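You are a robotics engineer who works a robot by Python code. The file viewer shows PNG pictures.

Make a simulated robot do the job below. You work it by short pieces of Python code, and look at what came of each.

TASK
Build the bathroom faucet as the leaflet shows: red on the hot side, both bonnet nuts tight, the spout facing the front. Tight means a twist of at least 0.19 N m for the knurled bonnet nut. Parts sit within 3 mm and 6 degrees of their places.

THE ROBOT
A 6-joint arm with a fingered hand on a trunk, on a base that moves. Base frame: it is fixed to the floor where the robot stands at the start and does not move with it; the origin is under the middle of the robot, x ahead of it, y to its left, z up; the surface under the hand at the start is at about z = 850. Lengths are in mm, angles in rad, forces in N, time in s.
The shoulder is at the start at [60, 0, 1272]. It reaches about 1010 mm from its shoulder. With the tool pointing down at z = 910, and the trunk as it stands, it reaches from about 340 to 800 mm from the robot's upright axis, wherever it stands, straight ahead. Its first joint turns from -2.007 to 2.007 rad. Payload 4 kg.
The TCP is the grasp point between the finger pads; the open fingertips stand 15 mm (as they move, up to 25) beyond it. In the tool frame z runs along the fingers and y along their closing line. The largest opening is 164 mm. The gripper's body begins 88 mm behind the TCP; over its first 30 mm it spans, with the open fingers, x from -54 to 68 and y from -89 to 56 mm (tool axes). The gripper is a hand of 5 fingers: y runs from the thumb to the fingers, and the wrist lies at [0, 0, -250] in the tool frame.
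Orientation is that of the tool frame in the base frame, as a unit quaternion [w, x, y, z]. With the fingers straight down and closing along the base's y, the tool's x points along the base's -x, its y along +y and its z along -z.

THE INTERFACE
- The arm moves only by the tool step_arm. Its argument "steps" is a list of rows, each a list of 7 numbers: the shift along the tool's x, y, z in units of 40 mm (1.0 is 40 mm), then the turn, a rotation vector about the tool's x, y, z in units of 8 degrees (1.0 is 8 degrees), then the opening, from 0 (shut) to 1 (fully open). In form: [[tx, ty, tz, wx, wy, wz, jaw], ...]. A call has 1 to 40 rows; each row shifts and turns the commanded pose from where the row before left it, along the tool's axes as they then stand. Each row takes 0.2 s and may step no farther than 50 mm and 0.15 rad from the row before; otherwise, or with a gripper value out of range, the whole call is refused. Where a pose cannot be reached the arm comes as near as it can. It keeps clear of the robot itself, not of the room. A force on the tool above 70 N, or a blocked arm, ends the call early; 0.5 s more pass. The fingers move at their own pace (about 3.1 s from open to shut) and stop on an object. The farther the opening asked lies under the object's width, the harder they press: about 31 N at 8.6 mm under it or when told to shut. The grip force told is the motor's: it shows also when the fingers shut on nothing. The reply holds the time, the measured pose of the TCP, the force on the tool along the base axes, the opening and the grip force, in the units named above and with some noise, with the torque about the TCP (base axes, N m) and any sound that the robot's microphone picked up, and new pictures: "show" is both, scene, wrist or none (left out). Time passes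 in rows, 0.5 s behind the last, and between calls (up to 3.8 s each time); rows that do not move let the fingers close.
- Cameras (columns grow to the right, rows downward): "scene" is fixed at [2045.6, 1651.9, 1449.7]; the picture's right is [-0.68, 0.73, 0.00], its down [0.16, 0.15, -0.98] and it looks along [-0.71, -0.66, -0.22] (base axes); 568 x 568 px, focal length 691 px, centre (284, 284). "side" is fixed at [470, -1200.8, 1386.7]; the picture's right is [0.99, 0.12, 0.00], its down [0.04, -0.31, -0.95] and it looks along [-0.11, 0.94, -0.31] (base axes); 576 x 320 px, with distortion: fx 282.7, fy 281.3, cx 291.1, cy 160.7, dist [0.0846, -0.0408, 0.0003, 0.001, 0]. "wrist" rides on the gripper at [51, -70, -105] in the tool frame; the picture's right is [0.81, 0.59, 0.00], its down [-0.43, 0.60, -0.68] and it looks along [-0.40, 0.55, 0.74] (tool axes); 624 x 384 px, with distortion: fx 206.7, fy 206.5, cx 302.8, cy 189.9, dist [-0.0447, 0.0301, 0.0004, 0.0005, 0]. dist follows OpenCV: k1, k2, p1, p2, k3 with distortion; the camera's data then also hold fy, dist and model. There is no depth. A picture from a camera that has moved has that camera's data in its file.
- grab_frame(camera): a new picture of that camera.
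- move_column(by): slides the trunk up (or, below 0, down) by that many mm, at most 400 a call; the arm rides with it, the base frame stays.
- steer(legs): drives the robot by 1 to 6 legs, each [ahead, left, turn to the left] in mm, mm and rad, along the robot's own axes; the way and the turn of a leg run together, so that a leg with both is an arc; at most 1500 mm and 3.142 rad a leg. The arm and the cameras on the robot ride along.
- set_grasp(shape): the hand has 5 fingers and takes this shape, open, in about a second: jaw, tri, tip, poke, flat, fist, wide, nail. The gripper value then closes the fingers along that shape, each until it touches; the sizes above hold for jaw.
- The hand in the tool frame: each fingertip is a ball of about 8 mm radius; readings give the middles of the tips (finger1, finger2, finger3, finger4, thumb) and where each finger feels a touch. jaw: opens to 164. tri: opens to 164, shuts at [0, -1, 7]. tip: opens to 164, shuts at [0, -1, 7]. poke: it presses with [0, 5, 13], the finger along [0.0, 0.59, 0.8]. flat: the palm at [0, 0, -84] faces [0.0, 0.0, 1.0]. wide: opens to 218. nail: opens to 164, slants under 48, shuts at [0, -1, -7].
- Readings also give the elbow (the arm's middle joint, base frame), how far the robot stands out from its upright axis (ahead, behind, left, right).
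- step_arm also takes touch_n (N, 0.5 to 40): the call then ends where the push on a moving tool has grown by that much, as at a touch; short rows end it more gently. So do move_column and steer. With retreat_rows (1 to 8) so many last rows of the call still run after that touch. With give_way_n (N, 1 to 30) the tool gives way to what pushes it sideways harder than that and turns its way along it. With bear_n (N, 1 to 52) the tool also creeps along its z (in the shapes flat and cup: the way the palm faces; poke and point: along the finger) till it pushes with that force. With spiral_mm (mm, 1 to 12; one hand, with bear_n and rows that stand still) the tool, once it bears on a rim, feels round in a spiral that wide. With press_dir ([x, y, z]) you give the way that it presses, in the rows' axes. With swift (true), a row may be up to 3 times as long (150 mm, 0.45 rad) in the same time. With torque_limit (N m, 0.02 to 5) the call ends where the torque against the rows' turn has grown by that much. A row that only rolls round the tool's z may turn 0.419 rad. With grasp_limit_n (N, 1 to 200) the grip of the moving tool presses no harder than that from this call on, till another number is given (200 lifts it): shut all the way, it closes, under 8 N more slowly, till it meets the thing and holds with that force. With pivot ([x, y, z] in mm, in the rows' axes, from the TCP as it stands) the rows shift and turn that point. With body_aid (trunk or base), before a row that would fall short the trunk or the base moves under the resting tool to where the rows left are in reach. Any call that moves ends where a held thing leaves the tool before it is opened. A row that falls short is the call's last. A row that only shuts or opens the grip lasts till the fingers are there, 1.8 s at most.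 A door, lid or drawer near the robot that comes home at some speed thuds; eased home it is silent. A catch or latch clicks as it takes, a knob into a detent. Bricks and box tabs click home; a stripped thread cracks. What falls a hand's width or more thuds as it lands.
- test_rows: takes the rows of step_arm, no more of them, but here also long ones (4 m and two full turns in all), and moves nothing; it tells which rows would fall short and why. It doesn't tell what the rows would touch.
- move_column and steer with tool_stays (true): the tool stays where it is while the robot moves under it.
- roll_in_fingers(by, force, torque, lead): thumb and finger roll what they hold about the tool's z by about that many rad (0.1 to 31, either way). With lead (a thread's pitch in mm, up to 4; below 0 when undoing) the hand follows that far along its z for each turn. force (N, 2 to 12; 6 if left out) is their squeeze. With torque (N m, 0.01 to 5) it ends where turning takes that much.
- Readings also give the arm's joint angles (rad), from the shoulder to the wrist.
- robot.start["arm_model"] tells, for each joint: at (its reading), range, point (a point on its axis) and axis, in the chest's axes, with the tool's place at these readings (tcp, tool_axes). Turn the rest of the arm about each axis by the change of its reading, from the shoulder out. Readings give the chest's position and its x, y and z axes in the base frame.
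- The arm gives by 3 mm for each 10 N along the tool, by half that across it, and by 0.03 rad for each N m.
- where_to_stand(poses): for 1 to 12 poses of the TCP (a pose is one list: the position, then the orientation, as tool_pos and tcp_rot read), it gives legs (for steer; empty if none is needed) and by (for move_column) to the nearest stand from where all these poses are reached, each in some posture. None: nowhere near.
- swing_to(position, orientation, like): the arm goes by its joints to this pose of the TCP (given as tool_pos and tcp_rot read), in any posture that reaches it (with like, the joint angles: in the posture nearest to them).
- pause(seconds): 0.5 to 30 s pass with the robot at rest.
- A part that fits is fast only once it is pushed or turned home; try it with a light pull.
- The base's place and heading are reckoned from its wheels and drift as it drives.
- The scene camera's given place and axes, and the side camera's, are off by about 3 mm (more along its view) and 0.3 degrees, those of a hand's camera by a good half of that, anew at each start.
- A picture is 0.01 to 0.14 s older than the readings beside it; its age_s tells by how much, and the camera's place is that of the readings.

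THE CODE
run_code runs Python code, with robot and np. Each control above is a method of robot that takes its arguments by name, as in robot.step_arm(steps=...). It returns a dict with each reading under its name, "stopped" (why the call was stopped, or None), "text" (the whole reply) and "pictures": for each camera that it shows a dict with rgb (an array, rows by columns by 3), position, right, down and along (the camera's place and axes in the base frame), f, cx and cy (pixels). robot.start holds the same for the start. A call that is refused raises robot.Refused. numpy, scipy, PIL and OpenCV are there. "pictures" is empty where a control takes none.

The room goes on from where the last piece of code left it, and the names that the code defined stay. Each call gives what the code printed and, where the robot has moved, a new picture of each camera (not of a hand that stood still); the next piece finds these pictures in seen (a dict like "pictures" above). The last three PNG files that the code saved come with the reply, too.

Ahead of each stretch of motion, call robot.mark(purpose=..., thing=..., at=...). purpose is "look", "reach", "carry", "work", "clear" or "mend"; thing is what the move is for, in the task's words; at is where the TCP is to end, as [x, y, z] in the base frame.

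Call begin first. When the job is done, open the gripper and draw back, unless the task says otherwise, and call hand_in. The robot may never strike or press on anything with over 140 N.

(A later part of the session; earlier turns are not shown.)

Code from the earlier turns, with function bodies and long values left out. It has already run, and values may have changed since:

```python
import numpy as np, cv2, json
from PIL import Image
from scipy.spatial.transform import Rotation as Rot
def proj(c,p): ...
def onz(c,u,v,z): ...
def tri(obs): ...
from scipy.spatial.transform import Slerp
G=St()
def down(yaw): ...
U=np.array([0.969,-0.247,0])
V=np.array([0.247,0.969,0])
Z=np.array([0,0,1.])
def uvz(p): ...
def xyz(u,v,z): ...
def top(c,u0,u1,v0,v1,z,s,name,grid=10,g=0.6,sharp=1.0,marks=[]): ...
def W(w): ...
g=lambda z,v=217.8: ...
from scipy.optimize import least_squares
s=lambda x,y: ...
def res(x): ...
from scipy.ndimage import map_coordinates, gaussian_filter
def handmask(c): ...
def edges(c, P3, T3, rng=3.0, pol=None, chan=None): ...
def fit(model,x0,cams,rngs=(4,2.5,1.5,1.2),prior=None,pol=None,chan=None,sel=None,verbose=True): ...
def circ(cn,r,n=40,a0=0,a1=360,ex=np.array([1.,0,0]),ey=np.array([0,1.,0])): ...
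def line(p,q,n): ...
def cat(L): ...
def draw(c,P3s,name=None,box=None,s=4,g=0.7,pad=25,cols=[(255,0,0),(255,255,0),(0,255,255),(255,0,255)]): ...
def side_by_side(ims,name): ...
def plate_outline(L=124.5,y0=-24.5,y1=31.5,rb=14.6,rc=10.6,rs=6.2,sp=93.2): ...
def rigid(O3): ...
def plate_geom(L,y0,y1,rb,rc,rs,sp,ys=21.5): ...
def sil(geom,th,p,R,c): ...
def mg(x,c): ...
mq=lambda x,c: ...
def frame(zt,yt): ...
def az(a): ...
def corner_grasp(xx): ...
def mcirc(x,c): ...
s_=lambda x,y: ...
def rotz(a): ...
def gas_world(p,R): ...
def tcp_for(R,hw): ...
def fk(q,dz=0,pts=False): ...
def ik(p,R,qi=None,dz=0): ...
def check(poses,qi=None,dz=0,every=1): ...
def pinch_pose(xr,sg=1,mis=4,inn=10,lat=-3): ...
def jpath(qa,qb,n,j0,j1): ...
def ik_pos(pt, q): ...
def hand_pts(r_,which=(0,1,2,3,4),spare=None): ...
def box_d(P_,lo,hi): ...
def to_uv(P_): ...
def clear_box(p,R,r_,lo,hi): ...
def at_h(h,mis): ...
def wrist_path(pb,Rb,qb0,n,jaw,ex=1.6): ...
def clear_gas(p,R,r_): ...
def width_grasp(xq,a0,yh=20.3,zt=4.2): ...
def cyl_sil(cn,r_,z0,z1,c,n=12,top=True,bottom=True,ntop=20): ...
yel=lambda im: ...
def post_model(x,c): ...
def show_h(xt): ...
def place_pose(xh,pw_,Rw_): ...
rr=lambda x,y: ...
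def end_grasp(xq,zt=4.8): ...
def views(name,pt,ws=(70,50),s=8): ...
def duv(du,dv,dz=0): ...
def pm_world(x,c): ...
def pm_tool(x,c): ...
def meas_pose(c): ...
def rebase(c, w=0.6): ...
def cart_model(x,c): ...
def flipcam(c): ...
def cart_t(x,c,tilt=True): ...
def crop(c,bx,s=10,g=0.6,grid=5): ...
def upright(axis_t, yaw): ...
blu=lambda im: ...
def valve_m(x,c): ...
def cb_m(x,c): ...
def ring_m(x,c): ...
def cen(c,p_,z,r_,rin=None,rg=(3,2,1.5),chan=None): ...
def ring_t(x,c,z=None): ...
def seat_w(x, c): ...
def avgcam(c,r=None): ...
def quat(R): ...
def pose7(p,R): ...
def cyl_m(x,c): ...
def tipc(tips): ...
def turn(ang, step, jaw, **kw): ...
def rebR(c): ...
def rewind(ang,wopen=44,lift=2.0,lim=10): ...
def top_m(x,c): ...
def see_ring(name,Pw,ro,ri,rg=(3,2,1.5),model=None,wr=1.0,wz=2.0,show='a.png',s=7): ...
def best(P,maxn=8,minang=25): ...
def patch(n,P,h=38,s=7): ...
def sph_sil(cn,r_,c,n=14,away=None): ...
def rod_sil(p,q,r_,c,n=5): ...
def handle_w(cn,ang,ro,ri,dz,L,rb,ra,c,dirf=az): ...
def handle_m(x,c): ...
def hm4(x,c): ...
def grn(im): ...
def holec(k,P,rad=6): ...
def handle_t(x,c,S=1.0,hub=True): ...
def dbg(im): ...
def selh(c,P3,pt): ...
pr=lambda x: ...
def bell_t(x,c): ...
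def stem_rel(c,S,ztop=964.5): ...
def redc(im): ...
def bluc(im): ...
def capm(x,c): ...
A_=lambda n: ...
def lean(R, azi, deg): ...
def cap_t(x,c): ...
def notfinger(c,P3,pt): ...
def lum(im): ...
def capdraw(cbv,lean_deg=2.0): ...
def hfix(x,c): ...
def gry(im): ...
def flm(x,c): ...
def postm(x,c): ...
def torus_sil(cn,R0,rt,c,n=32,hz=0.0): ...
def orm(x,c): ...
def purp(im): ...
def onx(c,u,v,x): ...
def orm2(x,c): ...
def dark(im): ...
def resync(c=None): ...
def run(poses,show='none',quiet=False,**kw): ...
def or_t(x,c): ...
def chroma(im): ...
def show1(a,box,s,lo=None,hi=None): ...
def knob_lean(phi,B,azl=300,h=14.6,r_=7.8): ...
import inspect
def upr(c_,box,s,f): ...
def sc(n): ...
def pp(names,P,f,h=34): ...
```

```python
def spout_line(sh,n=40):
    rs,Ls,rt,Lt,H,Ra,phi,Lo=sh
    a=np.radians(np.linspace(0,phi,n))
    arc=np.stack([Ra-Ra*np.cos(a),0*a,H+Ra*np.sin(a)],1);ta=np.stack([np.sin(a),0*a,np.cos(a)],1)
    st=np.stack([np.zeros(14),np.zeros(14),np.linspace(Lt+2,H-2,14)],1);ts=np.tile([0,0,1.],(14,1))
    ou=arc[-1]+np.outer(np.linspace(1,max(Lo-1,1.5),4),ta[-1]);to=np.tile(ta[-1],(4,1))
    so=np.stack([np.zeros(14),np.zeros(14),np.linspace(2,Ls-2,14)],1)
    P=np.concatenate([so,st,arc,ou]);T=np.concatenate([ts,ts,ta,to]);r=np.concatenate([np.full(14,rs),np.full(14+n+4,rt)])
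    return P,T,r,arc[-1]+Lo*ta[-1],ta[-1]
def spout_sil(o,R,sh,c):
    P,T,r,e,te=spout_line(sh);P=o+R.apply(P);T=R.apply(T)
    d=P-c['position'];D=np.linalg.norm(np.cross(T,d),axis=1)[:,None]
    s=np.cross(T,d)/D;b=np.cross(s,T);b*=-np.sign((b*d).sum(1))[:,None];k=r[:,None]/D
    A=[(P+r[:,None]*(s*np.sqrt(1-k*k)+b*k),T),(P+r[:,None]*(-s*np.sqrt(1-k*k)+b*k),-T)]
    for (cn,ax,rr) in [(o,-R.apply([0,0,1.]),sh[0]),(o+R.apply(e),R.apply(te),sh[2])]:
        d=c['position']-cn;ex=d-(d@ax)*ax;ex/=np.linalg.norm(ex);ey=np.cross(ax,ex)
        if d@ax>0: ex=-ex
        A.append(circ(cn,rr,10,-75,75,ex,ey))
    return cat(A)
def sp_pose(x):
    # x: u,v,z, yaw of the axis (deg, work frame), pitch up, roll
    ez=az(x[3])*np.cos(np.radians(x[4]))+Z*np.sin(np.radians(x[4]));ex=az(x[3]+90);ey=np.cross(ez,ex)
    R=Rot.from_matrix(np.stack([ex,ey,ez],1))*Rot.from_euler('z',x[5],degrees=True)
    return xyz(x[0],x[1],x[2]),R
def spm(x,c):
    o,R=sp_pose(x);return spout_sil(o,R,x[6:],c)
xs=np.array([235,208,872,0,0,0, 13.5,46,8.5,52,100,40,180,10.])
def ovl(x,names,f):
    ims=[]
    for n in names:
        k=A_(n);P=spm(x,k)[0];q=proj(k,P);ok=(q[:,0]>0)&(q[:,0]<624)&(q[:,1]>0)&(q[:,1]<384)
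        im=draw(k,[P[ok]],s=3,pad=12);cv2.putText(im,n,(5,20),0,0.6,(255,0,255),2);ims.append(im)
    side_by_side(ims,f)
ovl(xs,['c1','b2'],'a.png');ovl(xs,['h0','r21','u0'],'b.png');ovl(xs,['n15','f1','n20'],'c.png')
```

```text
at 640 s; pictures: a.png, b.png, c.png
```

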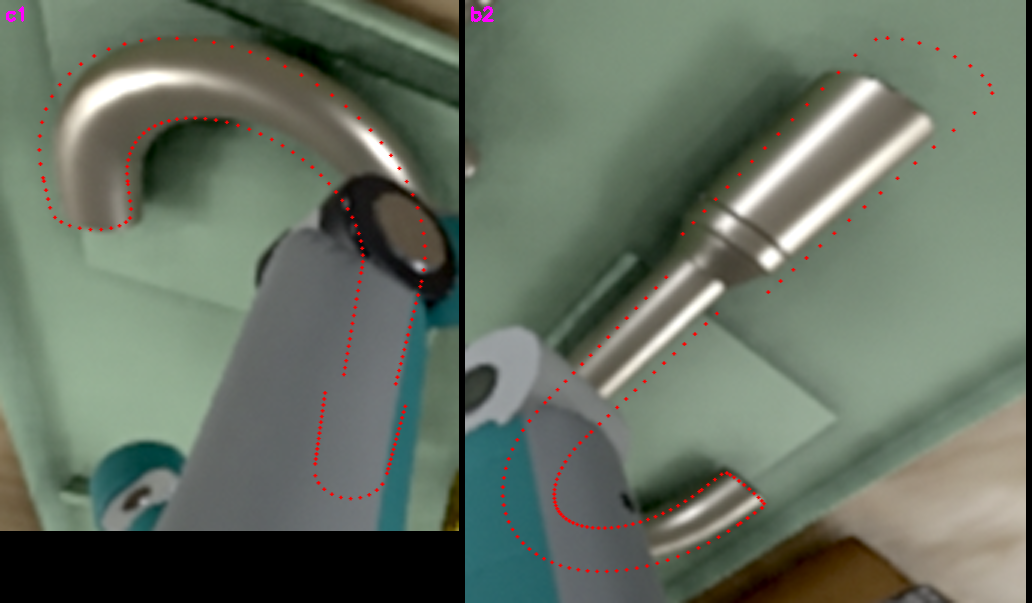

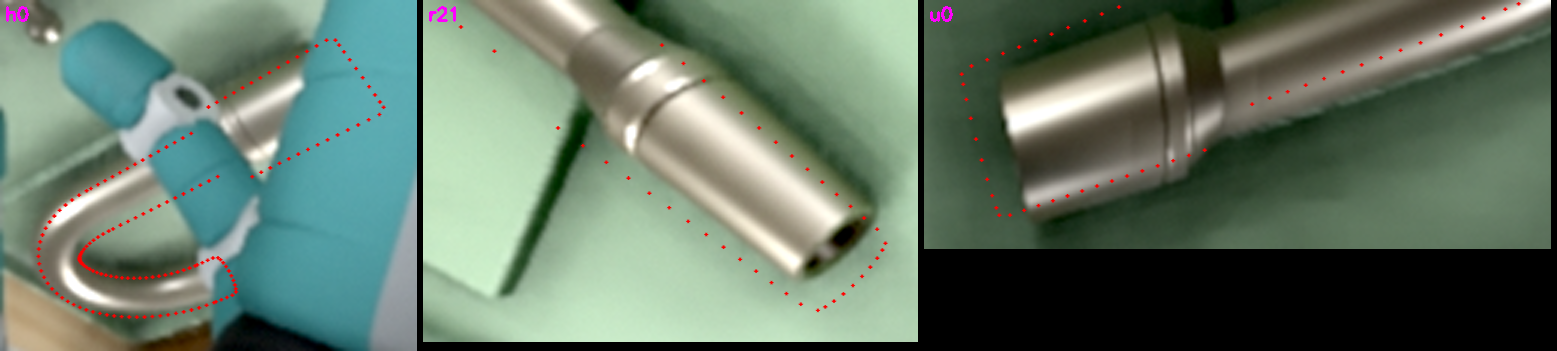

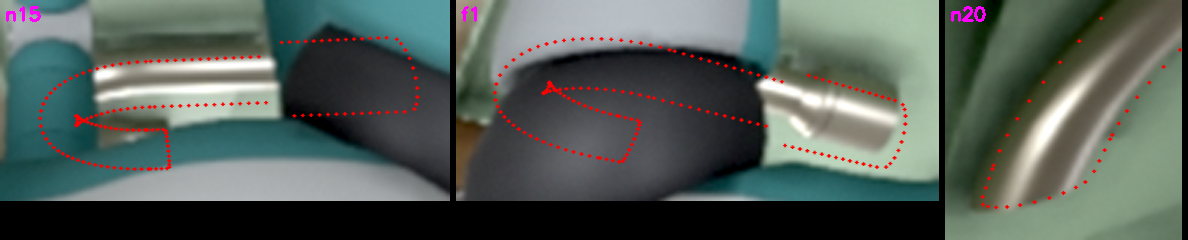

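```python
def grn(im):
    im=im.astype(np.float32);return np.clip((im[...,1]-im[...,0])/(im.sum(-1)/3+8)*250,-5,40)
def sel_sp(c,P3,pt):
    _,T3=spm(G.xcur,c)
    uv=proj(c,P3);uv2=proj(c,P3+0.05*T3);t=uv2-uv;t/=np.linalg.norm(t,axis=1)[:,None];n=np.stack([t[:,1],-t[:,0]],1)
    def col(q): return np.stack([map_coordinates(c['rgbf'][...,k],[q[:,1],q[:,0]],order=1,mode='nearest') for k in range(3)],1)
    a,b=col(pt+2.5*n),col(pt-2.5*n)
    isg=lambda p:((p[:,1]-p[:,0])/(p.mean(1)+8)>0.09)&((p[:,1]-p[:,2])/(p.mean(1)+8)>0.08)
    isw=lambda p:((p[:,0]-p[:,2])/(p.mean(1)+8)>0.04)&((p[:,1]-p[:,0])/(p.mean(1)+8)<0.05)
    return (isg(a)&isw(b))|(isg(b)&isw(a))
names=['c0','c1','c2','b0','b2','h0','h1','r20','r21','r22','u0','u1','u2','n15','f1','n20','n19']
cams=[A_(n) for n in names]
x=np.array([241,208,869,0,0,0, 12.5,42,8,50,94,39,180,10.])
x0=x.copy()
pri=lambda x:(x-x0)/np.array([20,20,20,10,10,10,3,.01,3,.01,20,10,15,8])*0.5
for rg in (7,5,3,2,1.5,1.2):
    G.xcur=x;x=fit(spm,x,cams,rngs=(rg,),prior=pri,chan=grn,sel=sel_sp)
print(x.round(2));xs=x.copy()
ovl(xs,['c1','b2'],'a.png');ovl(xs,['h0','r21','u0'],'b.png');ovl(xs,['n15','f1','n20'],'c.png')
```

```text
fit n [96, 80, 104, 50, 71, 81, 58, 25, 24, 35, 10, 17, 14, 27, 27, 23, 22] rms px 0.6
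fit n [94, 79, 102, 51, 75, 80, 51, 25, 24, 34, 28, 28, 31, 22, 27, 16, 24] rms px 0.59
fit n [94, 79, 102, 53, 70, 81, 47, 24, 22, 31, 29, 30, 33, 26, 27, 8, 19] rms px 0.57
fit n [88, 78, 102, 53, 57, 76, 45, 20, 24, 26, 35, 31, 31, 33, 25, 6, 5] rms px 0.53
fit n [70, 76, 101, 41, 52, 69, 39, 19, 24, 23, 33, 35, 34, 29, 15, 7, 6] rms px 0.48
fit n [61, 73, 98, 42, 48, 60, 33, 17, 20, 24, 29, 33, 35, 23, 10, 5, 4] rms px 0.45
[240.34 205.06 873.26  -1.18  -2.08   1.17  11.4   42.     8.9   50.    93.71  40.97 190.63   2.62]
at 640 s; pictures: a.png, b.png, c.png
```

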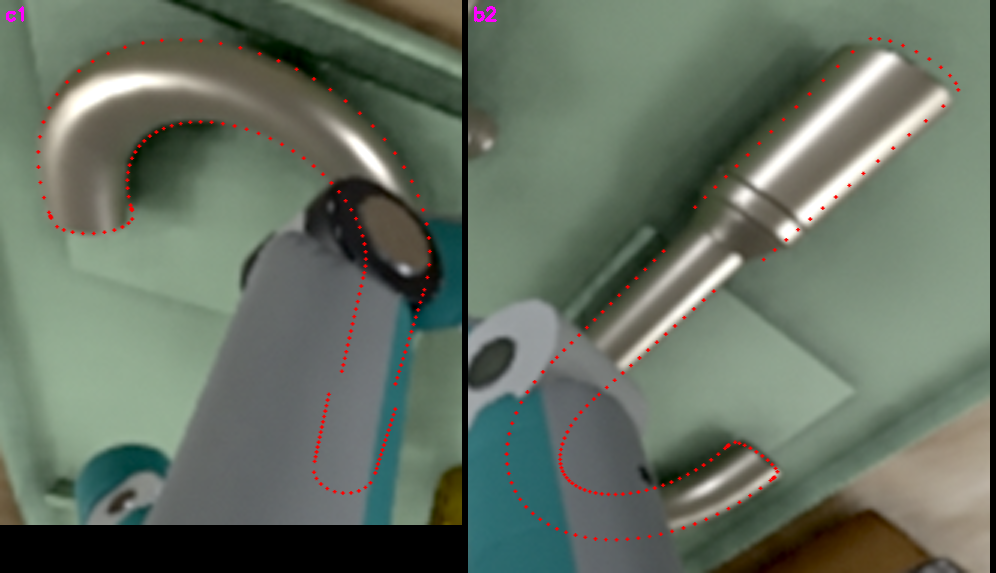

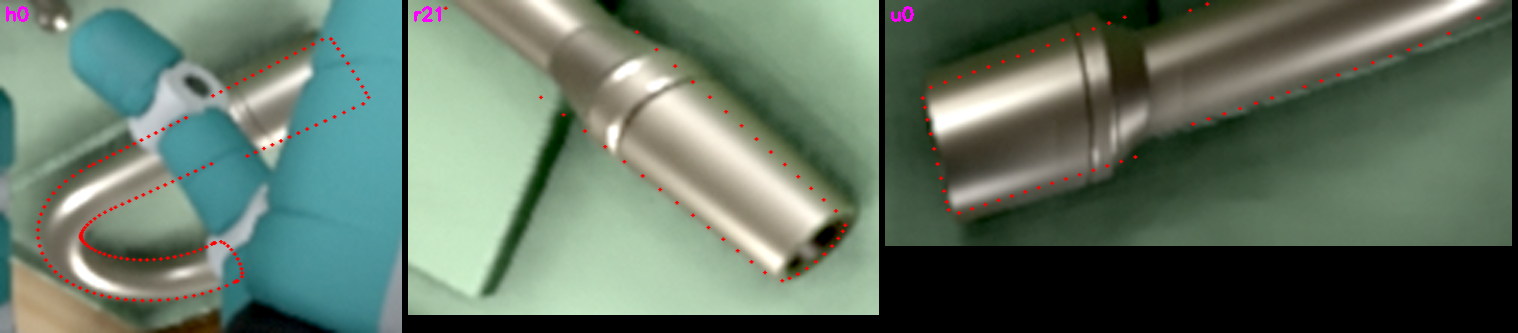

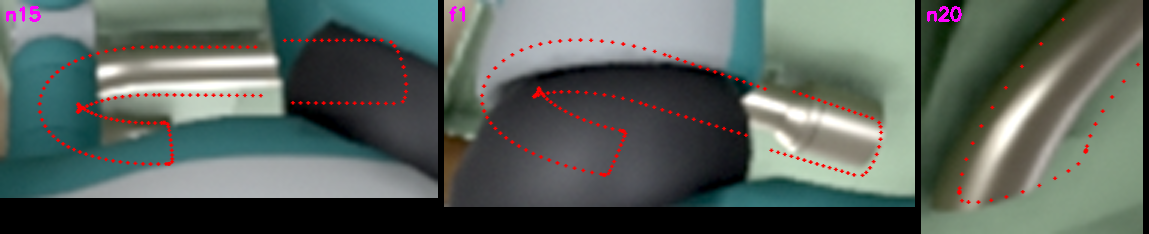

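```python
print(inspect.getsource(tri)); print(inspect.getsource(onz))
print(robot.start['arm_model'])
for r_ in G.log:
    if 180<r_.get('t',0)<205 or r_.get('shape')=='nail': print(r_['t'],uvz(np.array(r_['tool_pos'])).round(0),r_['wrist_force'],r_['grip_width'],r_['fingertips'])
ims=[]
for n in ['r21','r20','r22','b0','b2','c0','c2']:
    k=A_(n)
    for P in [xyz(293,300,860)]:
        q=proj(k,P);print(n,q.round(1))
        if 15<q[0]<609 and 10<q[1]<370:
            im=crop(k,(int(q[0])-20,max(0,int(q[1])-20),int(q[0])+20,int(q[1])+20),s=8,grid=5).copy();cv2.putText(im,n,(20,40),0,0.8,(255,0,255),2);ims.append(im)
side_by_side(ims[:4],'a.png');side_by_side(ims[4:] or ims[:1],'b.png')
top(A_('c0'),280,470,170,330,850,5,'c.png')
```

```text
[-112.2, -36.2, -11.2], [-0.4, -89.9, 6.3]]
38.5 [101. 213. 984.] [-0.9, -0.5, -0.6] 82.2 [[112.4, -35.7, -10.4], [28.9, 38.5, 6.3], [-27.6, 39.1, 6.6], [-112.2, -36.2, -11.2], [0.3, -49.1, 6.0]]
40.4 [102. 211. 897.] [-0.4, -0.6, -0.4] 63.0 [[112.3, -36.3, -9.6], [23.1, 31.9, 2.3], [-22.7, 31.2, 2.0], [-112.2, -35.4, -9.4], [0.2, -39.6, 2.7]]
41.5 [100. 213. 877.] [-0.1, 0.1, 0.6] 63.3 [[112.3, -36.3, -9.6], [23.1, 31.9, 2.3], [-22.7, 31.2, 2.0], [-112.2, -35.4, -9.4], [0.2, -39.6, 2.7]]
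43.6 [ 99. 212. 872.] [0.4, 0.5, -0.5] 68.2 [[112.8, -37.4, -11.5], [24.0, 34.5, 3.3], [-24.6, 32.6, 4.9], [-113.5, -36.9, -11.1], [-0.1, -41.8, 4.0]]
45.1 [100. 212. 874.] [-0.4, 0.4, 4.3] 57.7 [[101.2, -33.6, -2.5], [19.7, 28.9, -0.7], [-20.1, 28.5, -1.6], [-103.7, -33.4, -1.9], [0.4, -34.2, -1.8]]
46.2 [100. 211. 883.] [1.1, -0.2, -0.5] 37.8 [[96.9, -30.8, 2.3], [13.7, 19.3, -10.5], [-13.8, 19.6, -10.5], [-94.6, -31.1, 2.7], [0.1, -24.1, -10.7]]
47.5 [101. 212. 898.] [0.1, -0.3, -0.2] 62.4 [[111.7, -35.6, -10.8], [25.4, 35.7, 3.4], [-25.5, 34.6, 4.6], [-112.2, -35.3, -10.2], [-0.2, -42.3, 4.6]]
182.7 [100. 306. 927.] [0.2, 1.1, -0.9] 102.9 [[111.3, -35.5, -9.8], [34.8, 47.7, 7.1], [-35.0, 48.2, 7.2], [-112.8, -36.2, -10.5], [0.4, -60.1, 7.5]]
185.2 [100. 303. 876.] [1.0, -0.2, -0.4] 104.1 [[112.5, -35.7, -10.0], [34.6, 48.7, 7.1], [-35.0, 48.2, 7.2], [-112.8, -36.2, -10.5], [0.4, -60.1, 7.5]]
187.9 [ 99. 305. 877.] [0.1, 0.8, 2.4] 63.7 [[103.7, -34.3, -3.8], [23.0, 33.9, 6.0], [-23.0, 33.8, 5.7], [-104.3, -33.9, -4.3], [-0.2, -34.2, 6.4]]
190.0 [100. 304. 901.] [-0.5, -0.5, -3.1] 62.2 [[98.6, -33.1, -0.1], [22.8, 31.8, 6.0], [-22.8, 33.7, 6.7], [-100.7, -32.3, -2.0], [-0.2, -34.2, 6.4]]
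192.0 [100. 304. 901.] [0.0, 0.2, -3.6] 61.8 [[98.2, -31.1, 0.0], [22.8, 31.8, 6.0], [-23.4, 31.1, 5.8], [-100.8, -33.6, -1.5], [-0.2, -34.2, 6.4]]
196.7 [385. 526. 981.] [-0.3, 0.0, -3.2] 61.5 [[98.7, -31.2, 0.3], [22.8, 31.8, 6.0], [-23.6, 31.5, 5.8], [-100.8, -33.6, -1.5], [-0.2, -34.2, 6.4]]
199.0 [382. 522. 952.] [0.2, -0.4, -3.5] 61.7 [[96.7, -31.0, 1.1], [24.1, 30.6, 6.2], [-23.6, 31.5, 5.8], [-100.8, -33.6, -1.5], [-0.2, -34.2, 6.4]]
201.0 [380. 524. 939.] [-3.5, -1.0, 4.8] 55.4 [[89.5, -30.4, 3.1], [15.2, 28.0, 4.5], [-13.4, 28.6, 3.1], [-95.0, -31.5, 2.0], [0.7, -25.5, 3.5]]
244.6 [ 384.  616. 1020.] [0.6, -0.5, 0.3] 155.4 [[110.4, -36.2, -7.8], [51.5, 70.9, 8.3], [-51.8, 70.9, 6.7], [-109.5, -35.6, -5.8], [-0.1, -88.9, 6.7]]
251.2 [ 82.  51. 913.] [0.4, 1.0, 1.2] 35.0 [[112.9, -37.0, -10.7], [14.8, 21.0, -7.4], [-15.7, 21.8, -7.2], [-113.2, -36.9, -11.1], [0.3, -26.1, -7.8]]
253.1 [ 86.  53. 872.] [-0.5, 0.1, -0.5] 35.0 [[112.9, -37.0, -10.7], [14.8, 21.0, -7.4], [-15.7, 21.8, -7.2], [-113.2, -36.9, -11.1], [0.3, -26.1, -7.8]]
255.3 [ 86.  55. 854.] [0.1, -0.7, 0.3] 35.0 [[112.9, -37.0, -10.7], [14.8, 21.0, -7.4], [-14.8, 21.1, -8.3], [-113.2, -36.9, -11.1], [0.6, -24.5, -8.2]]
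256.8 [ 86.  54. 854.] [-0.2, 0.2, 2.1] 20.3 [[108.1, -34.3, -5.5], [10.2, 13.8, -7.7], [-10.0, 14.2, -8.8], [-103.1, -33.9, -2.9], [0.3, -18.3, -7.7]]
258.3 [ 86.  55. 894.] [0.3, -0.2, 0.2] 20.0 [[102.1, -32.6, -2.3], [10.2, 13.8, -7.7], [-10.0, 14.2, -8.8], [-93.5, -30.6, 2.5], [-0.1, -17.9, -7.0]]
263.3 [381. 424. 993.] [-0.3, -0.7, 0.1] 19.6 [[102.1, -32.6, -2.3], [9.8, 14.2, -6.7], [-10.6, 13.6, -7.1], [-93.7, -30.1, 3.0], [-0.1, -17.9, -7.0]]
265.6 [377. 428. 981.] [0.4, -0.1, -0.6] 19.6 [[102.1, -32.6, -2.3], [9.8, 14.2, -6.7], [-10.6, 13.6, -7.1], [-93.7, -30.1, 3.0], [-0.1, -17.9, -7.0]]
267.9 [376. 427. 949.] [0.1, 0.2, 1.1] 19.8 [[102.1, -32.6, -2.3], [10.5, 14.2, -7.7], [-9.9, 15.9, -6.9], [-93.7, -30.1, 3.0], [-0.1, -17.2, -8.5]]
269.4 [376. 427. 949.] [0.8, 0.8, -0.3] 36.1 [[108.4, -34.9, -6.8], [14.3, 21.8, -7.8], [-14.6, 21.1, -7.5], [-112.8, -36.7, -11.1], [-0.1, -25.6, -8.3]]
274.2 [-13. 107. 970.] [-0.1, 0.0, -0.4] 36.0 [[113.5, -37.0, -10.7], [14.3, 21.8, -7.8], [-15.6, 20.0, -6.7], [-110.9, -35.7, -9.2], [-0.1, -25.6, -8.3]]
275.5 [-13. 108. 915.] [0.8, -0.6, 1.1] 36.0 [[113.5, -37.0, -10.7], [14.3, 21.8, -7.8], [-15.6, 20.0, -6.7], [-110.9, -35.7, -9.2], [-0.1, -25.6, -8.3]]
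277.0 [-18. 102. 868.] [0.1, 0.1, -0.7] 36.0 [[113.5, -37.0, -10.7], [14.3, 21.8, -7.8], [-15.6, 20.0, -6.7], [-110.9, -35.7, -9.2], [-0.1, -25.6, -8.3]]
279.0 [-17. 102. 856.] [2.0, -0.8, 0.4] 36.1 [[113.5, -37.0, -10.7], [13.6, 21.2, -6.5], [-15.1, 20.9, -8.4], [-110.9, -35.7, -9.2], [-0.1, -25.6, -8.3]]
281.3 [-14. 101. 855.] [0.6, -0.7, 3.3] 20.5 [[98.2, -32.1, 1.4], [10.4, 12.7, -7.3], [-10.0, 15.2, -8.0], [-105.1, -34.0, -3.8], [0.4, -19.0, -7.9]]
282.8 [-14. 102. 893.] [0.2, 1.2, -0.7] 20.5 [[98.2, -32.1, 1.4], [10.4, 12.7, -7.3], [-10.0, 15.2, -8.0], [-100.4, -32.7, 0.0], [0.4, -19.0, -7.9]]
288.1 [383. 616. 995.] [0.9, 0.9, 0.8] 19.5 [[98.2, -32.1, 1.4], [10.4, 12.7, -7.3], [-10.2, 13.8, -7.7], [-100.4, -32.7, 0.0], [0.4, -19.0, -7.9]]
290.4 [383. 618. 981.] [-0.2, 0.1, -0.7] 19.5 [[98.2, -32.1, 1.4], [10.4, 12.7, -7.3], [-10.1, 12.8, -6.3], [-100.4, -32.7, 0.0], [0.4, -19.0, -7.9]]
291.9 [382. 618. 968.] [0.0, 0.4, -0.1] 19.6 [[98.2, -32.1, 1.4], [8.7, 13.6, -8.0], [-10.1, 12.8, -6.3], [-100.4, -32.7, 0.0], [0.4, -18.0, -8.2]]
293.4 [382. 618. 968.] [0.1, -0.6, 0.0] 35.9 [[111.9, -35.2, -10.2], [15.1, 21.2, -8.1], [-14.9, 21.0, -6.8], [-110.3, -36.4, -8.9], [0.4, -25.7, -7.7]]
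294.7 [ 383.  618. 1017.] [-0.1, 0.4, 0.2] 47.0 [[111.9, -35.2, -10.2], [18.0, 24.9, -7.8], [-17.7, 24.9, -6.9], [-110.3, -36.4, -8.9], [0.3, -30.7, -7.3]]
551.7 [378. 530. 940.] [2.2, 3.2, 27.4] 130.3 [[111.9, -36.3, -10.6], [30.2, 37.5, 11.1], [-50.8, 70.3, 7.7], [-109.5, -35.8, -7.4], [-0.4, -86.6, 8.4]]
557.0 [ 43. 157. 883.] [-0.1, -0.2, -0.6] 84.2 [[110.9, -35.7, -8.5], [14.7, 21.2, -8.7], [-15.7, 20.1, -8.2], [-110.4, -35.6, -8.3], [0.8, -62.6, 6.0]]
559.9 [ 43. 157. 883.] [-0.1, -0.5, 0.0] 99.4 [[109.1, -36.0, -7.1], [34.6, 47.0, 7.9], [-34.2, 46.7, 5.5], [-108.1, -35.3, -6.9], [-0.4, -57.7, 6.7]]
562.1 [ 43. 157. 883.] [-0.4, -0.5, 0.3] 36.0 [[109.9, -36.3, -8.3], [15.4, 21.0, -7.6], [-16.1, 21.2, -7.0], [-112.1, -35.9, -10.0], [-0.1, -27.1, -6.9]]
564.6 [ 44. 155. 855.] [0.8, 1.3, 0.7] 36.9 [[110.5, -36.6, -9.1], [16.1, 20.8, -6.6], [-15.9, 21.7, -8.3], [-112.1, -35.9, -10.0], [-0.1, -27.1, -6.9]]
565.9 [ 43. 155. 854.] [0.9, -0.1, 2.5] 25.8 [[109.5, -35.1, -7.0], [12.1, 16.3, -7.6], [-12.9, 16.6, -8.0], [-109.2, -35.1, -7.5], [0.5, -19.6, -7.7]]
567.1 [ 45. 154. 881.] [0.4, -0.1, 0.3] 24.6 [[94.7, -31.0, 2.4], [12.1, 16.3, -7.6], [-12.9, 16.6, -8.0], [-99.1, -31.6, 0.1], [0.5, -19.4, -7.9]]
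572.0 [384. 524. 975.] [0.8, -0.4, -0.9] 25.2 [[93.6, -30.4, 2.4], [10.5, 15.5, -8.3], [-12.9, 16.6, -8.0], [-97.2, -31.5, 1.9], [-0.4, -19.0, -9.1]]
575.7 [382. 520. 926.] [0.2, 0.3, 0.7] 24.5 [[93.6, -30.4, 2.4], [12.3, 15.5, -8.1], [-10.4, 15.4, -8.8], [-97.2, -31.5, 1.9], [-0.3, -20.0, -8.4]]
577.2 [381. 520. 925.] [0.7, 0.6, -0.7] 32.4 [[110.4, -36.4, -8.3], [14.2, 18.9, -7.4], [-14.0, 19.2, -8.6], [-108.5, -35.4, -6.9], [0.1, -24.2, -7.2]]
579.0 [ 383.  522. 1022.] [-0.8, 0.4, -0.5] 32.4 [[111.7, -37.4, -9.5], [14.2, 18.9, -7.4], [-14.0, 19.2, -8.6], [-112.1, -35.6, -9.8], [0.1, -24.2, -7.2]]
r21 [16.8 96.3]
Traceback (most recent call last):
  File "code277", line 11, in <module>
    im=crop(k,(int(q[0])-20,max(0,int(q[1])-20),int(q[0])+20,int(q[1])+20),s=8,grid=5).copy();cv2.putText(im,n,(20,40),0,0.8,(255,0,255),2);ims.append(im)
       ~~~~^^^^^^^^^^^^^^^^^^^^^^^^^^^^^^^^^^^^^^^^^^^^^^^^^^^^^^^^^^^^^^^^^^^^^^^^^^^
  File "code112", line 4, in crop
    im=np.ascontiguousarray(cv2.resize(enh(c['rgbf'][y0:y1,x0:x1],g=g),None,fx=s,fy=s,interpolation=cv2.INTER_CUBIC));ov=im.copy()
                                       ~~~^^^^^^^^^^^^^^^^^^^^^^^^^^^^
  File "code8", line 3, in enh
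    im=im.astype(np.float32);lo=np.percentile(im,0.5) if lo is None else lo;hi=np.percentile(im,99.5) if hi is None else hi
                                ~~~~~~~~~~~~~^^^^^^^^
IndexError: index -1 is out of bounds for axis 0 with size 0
at 640 s; pictures: none, as the robot has not moved
```

```python
print(robot.start['arm_model'])
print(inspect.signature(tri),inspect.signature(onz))
def corner(P,names,f,h=20):
    ims=[]
    for n in names:
        k=A_(n);q=proj(k,P)
        if 5<q[0]<619 and 5<q[1]<379:
            x0=int(np.clip(q[0]-h,0,624-2*h));y0=int(np.clip(q[1]-h,0,384-2*h))
            im=crop(k,(x0,y0,x0+2*h,y0+2*h),s=8,grid=5).copy();cv2.putText(im,n,(20,40),0,0.8,(255,0,255),2);ims.append(im)
    rows=[np.concatenate(ims[i:i+4]+[np.zeros_like(ims[0])]*(4-len(ims[i:i+4])),1) for i in range(0,len(ims),4)]
    Image.fromarray(np.concatenate(rows,0)).save(f)
corner(xyz(293,300,860),['r21','r20','r22','b0','b2','c0','c1','c2','n20'],'a.png')
corner(xyz(385,300,860),['c0','c1','c2','n20','n19','v7','v8','w5','st1'],'b.png')
top(A_('c0'),280,470,170,330,850,5,'c.png');
```

```text
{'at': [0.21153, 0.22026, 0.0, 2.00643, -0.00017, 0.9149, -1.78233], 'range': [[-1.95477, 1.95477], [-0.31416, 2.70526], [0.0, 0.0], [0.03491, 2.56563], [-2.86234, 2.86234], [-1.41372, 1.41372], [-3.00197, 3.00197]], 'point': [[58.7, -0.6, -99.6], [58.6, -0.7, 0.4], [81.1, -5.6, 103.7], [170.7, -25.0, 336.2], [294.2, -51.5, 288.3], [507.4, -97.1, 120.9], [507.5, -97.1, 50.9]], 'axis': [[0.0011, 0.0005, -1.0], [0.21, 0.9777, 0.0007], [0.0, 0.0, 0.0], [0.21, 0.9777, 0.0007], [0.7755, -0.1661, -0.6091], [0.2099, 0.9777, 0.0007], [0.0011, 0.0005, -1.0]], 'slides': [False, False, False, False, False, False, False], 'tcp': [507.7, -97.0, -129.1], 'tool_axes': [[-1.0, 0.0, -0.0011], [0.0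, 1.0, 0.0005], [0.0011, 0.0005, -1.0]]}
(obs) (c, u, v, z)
at 640 s; pictures: a.png, b.png, c.png
```

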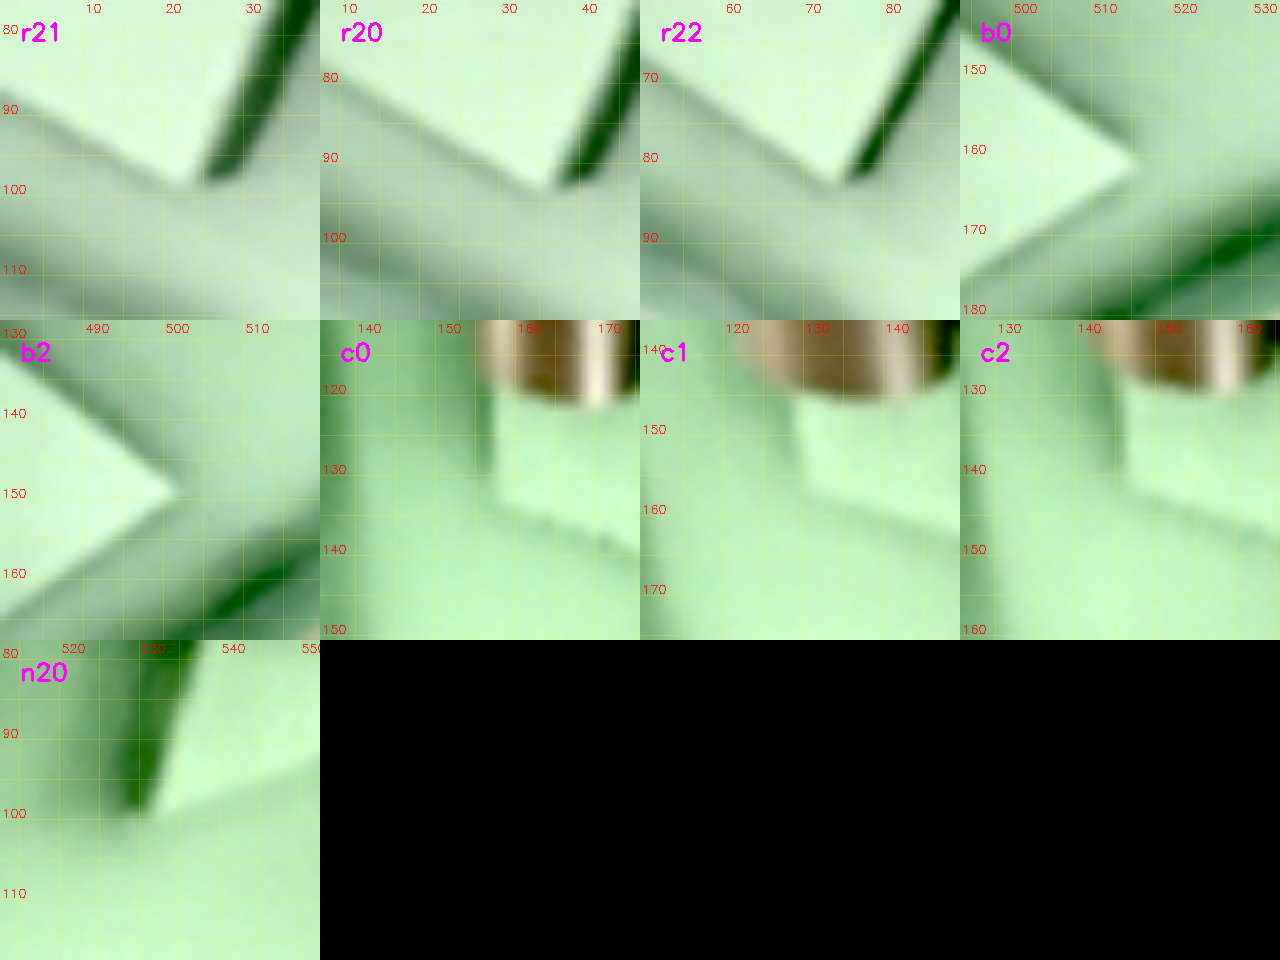

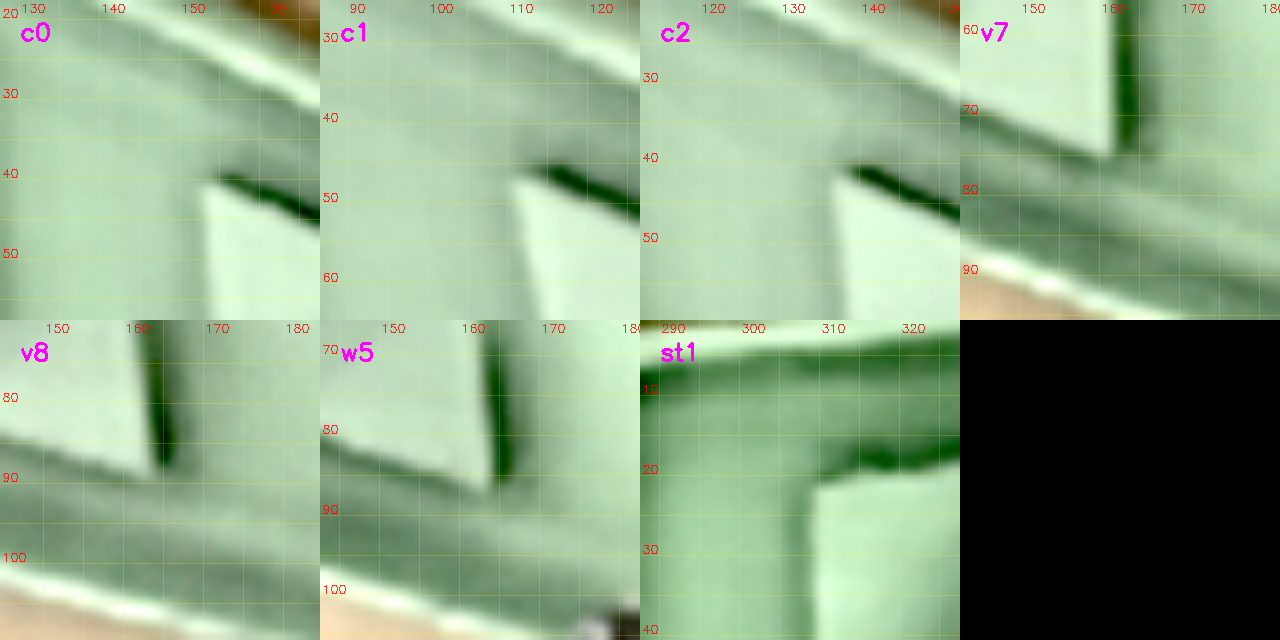

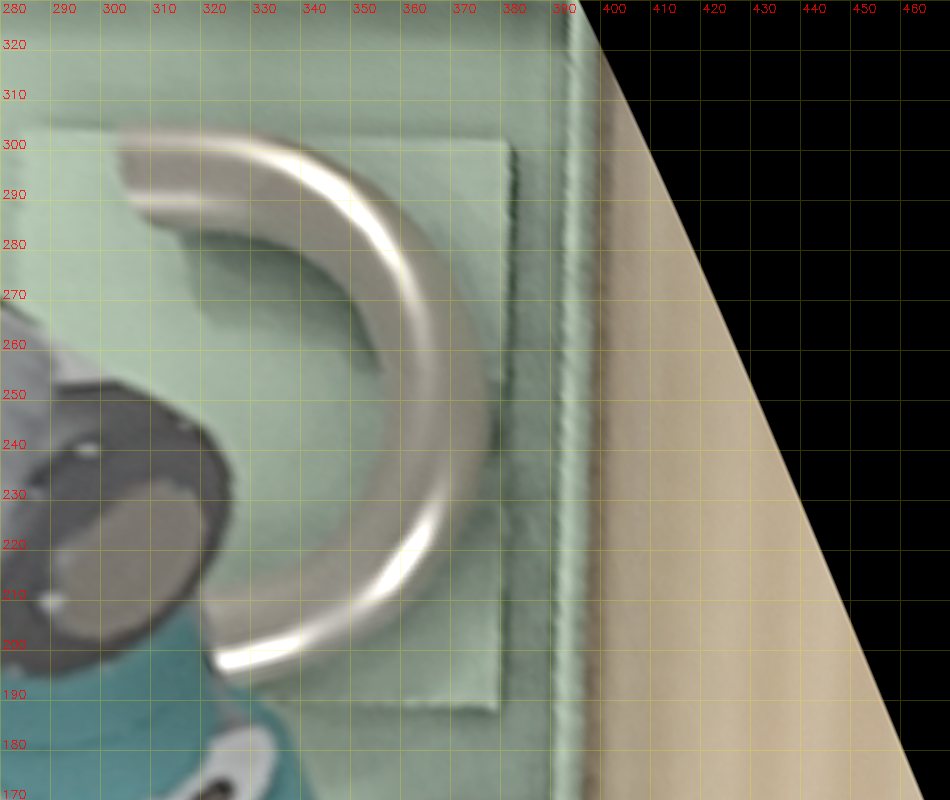

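```python
o1=[('r21',22.6,99.0),('r20',35.3,93.4),('r22',73.6,82.5),('b0',514.6,160.9),('b2',500.4,149.0),('c0',156.6,133.6),('c1',129.6,157.2),('c2',144.7,141.8),('n20',531.3,99.8)]
o2=[('c0',152.4,40.2),('c1',110.0,46.6),('c2',135.6,41.5),('v7',160.6,75.3),('v8',162.8,89.6),('w5',163.8,87.3),('st1',308.2,21.6)]
for o in (o1,o2):
    f=lambda P:np.concatenate([proj(A_(n),P)-[a,b] for n,a,b in o])
    s=least_squares(f,xyz(340,300,860));print(uvz(s.x).round(1),f(s.x).round(1))
```

```text
[291.2 301.3 858.3] [-0.1 -0.3 -2.1 -0.3 -0.1 -0.1  1.8 -1.6  1.2 -2.3 -0.3 -1.4  0.9 -0.7  1.6 -0.5 -0.8  0.4]
[385.  298.5 859.6] [-1.6 -1.3  0.3  0.4  0.   0.2  1.4  0.2  0.9  0.4 -1.8 -1.5  2.2 -0.2]
at 640 s; pictures: none, as the robot has not moved
```

```python
def spm2(y,c): return spm(np.array([y[0],y[1],y[2],y[3],0,0,y[4],42,y[5],50,y[6],y[7],y[8],y[9]]),c)
y=np.array([241,208,868,-1.2,13,9,92,40,185,8.]);y0=y.copy()
pri=lambda y:(y-y0)/np.array([20,20,0.3,10,1,1,20,10,15,8])*0.5
def sel2(c,P3,pt):
    im=c['rgbf'];q=np.clip(proj(c,P3).round().astype(int),0,[623,383])
    g=((im[...,1]-im[...,0])/(im.mean(-1)+8)>0.09)&((im[...,1]-im[...,2])/(im.mean(-1)+8)>0.08)
    g=cv2.dilate(g.astype(np.uint8),np.ones((7,7),np.uint8))>0
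    w=((im[...,0]-im[...,2])/(im.mean(-1)+8)>0.05)&((im[...,1]-im[...,0])/(im.mean(-1)+8)<0.05)
    w=cv2.dilate(w.astype(np.uint8),np.ones((9,9),np.uint8))>0
    return g[q[:,1],q[:,0]]&w[q[:,1],q[:,0]]
y=fit(spm2,y,cams,rngs=(4,3,2,1.5),prior=pri,sel=sel2);print(y.round(2))
xs=np.array([y[0],y[1],y[2],y[3],0,0,y[4],42,y[5],50,y[6],y[7],y[8],y[9]])
ovl(xs,['c1','b2'],'a.png');ovl(xs,['h0','r21','u0'],'b.png');ovl(xs,['c0','n15','f1','n20'],'c.png')
```

```text
fit n [69, 55, 75, 37, 55, 56, 56, 31, 36, 34, 18, 16, 22, 44, 25, 19, 20] rms px 0.5
[240.59 205.81 867.55   0.14  12.45   8.81  95.5   39.08 167.7   21.88]
at 640 s; pictures: a.png, b.png, c.png
```

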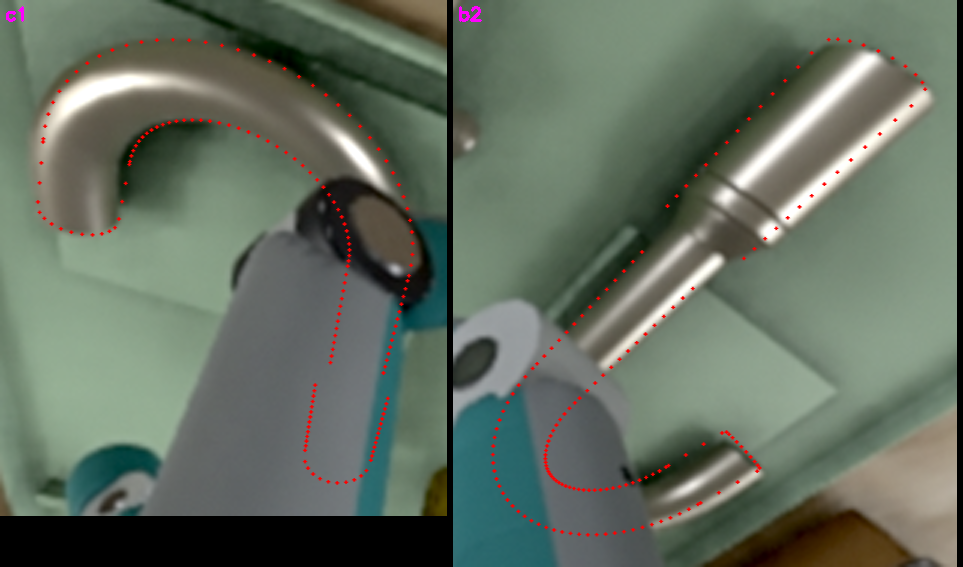

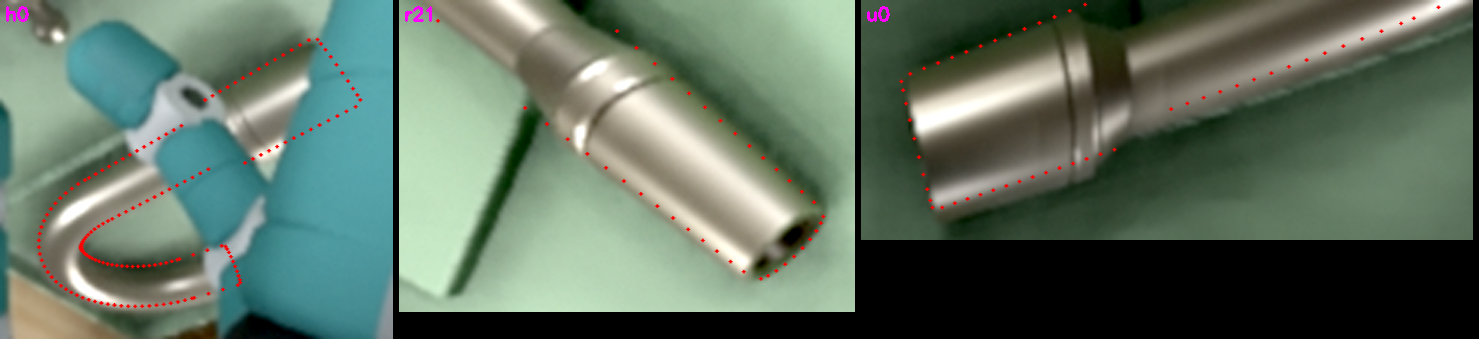

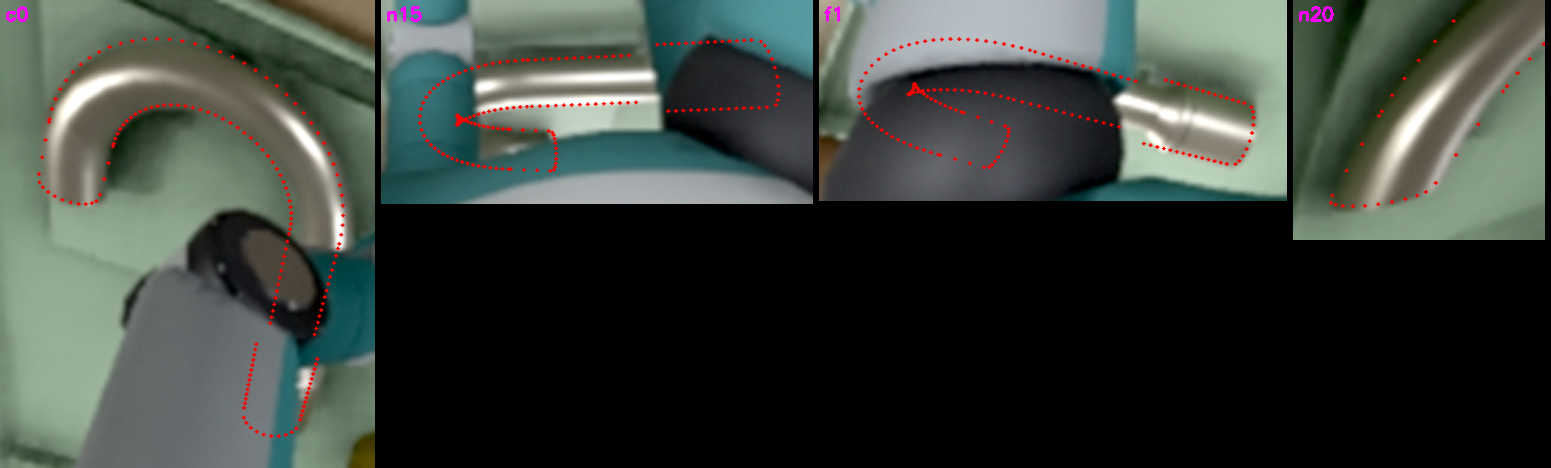

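```python
AM=robot.start['arm_model']
def fk(q,ch=None):
    r=G.last if ch is None else ch
    R=Rot.identity();t=np.zeros(3);pts=[]
    for i in range(7):
        p=np.array(AM['point'][i]);a=np.array(AM['axis'][i]);pts.append(R.apply(p)+t)
        if np.linalg.norm(a)<.5: continue
        Ri=Rot.from_rotvec(a/np.linalg.norm(a)*(q[i]-AM['at'][i]));t=t+R.apply(p-Ri.apply(p));R=R*Ri
    C=Rot.from_matrix(np.array(r['chest axes']).T);cp=np.array(r['chest position'])
    return cp+C.apply(R.apply(AM['tcp'])+t),C*R*Rot.from_matrix(np.array(AM['tool_axes']).T),cp+C.apply(np.array(pts))
def ik(p,R,q0):
    idx=[0,1,3,4,5,6]
    def f(z):
        q=np.zeros(7);q[idx]=z;a,b,_=fk(q);return np.concatenate([(a-p)/100,(b.inv()*R).as_rotvec()])
    s=least_squares(f,np.array(q0)[idx]);q=np.zeros(7);q[idx]=s.x;return q
print(fk(G.last['joint angles'])[0],G.last['tool_pos'])
SHP=xs[6:].copy()
def arcpt(psi): a=np.radians(psi);return np.array([SHP[5]*(1-np.cos(a)),0,SHP[4]+SHP[5]*np.sin(a)])
def grasp(psi,th,xs_):
    o,R=sp_pose(xs_);T=xs_[3]+90+psi
    Rg=lean(down(T+75.7),xs_[3],th);pc=o+R.apply(arcpt(psi))
    return pc,Rg,o,R
Rfin=Rot.from_matrix(np.stack([az(178.3),np.cross(Z,az(178.3)),Z],1))
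pc,Rg,o,Rs=grasp(45,12,xs)
pg=pc-Rg.apply([0,0,10.])
print('grasp',uvz(pg),Rg.apply([0,-1,0])@U,Rg.apply([0,-1,0])@V)
ph=Rg.inv().apply(o-pg);Rh=Rg.inv()*Rs
def hand_for(mouth,Rsp): Rt=Rsp*Rh.inv();return mouth-Rt.apply(ph),Rt
q=ik(pg,Rg,[0.2,0.3,0,2.0,0,0.85,-2.5]);print(q.round(2))
sl=Slerp([0,1],Rot.concatenate([Rs,Rfin]))
for t in np.linspace(0,1,7):
    m=xyz(241,206,880)*(1-t)+t*xyz(360,490,1020);p,R=hand_for(m,sl(t));q=ik(p,R,q);print(round(t,2),uvz(p).round(0),q.round(2))
for zz in (985,931,920):
    p,R=hand_for(xyz(381,520.7,zz),Rfin);q=ik(p,R,q);print(uvz(p).round(0),q.round(2),[uvz(a).round(0).tolist() for a in fk(q)[2][3:]])
top(A_('c0'),340,420,170,280,863.3,8,'c.png');
```

```text
[ 984.21239084  251.62318933 1002.81422006] [981.9, 250.5, 1001.6]
grasp [365.8 217.6 877.3] -0.6933581417412302 0.7054161393610578
[ 0.05  0.29  0.    2.47  0.1   0.17 -2.54]
0.0 [366. 218. 890.] [ 0.05  0.24  0.    2.48  0.08  0.21 -2.52]
0.17 [377. 284. 942.] [ 0.11  0.17  0.    2.36 -0.31  0.59 -2.46]
0.33 [378. 342. 995.] [ 0.12  0.16  0.    2.24 -0.53  0.88 -2.58]
0.5 [ 373.  390. 1044.] [ 0.1   0.18  0.    2.16 -0.74  1.09 -2.71]
0.67 [ 364.  428. 1087.] [ 0.08  0.21  0.    2.12 -0.97  1.23 -2.84]
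0.83 [ 355.  458. 1121.] [ 0.07  0.23  0.    2.15 -1.22  1.31 -2.96]
1.0 [ 348.  480. 1145.] [ 0.08  0.23  0.    2.24 -1.5   1.36 -3.04]
[ 369.  511. 1110.] [ 0.17  0.28  0.    2.29 -1.6   1.3  -2.94] [[607.0, 218.0, 1483.0], [506.0, 238.0, 1394.0], [362.0, 267.0, 1162.0], [364.0, 335.0, 1148.0]]
[ 369.  511. 1056.] [ 0.17  0.43  0.    2.28 -1.64  1.31 -2.79] [[562.0, 227.0, 1460.0], [474.0, 244.0, 1358.0], [362.0, 267.0, 1108.0], [364.0, 335.0, 1094.0]]
[ 369.  511. 1045.] [ 0.17  0.46  0.    2.28 -1.64  1.31 -2.77] [[552.0, 229.0, 1454.0], [468.0, 246.0, 1350.0], [362.0, 267.0, 1097.0], [364.0, 335.0, 1083.0]]
at 640 s; pictures: c.png
```

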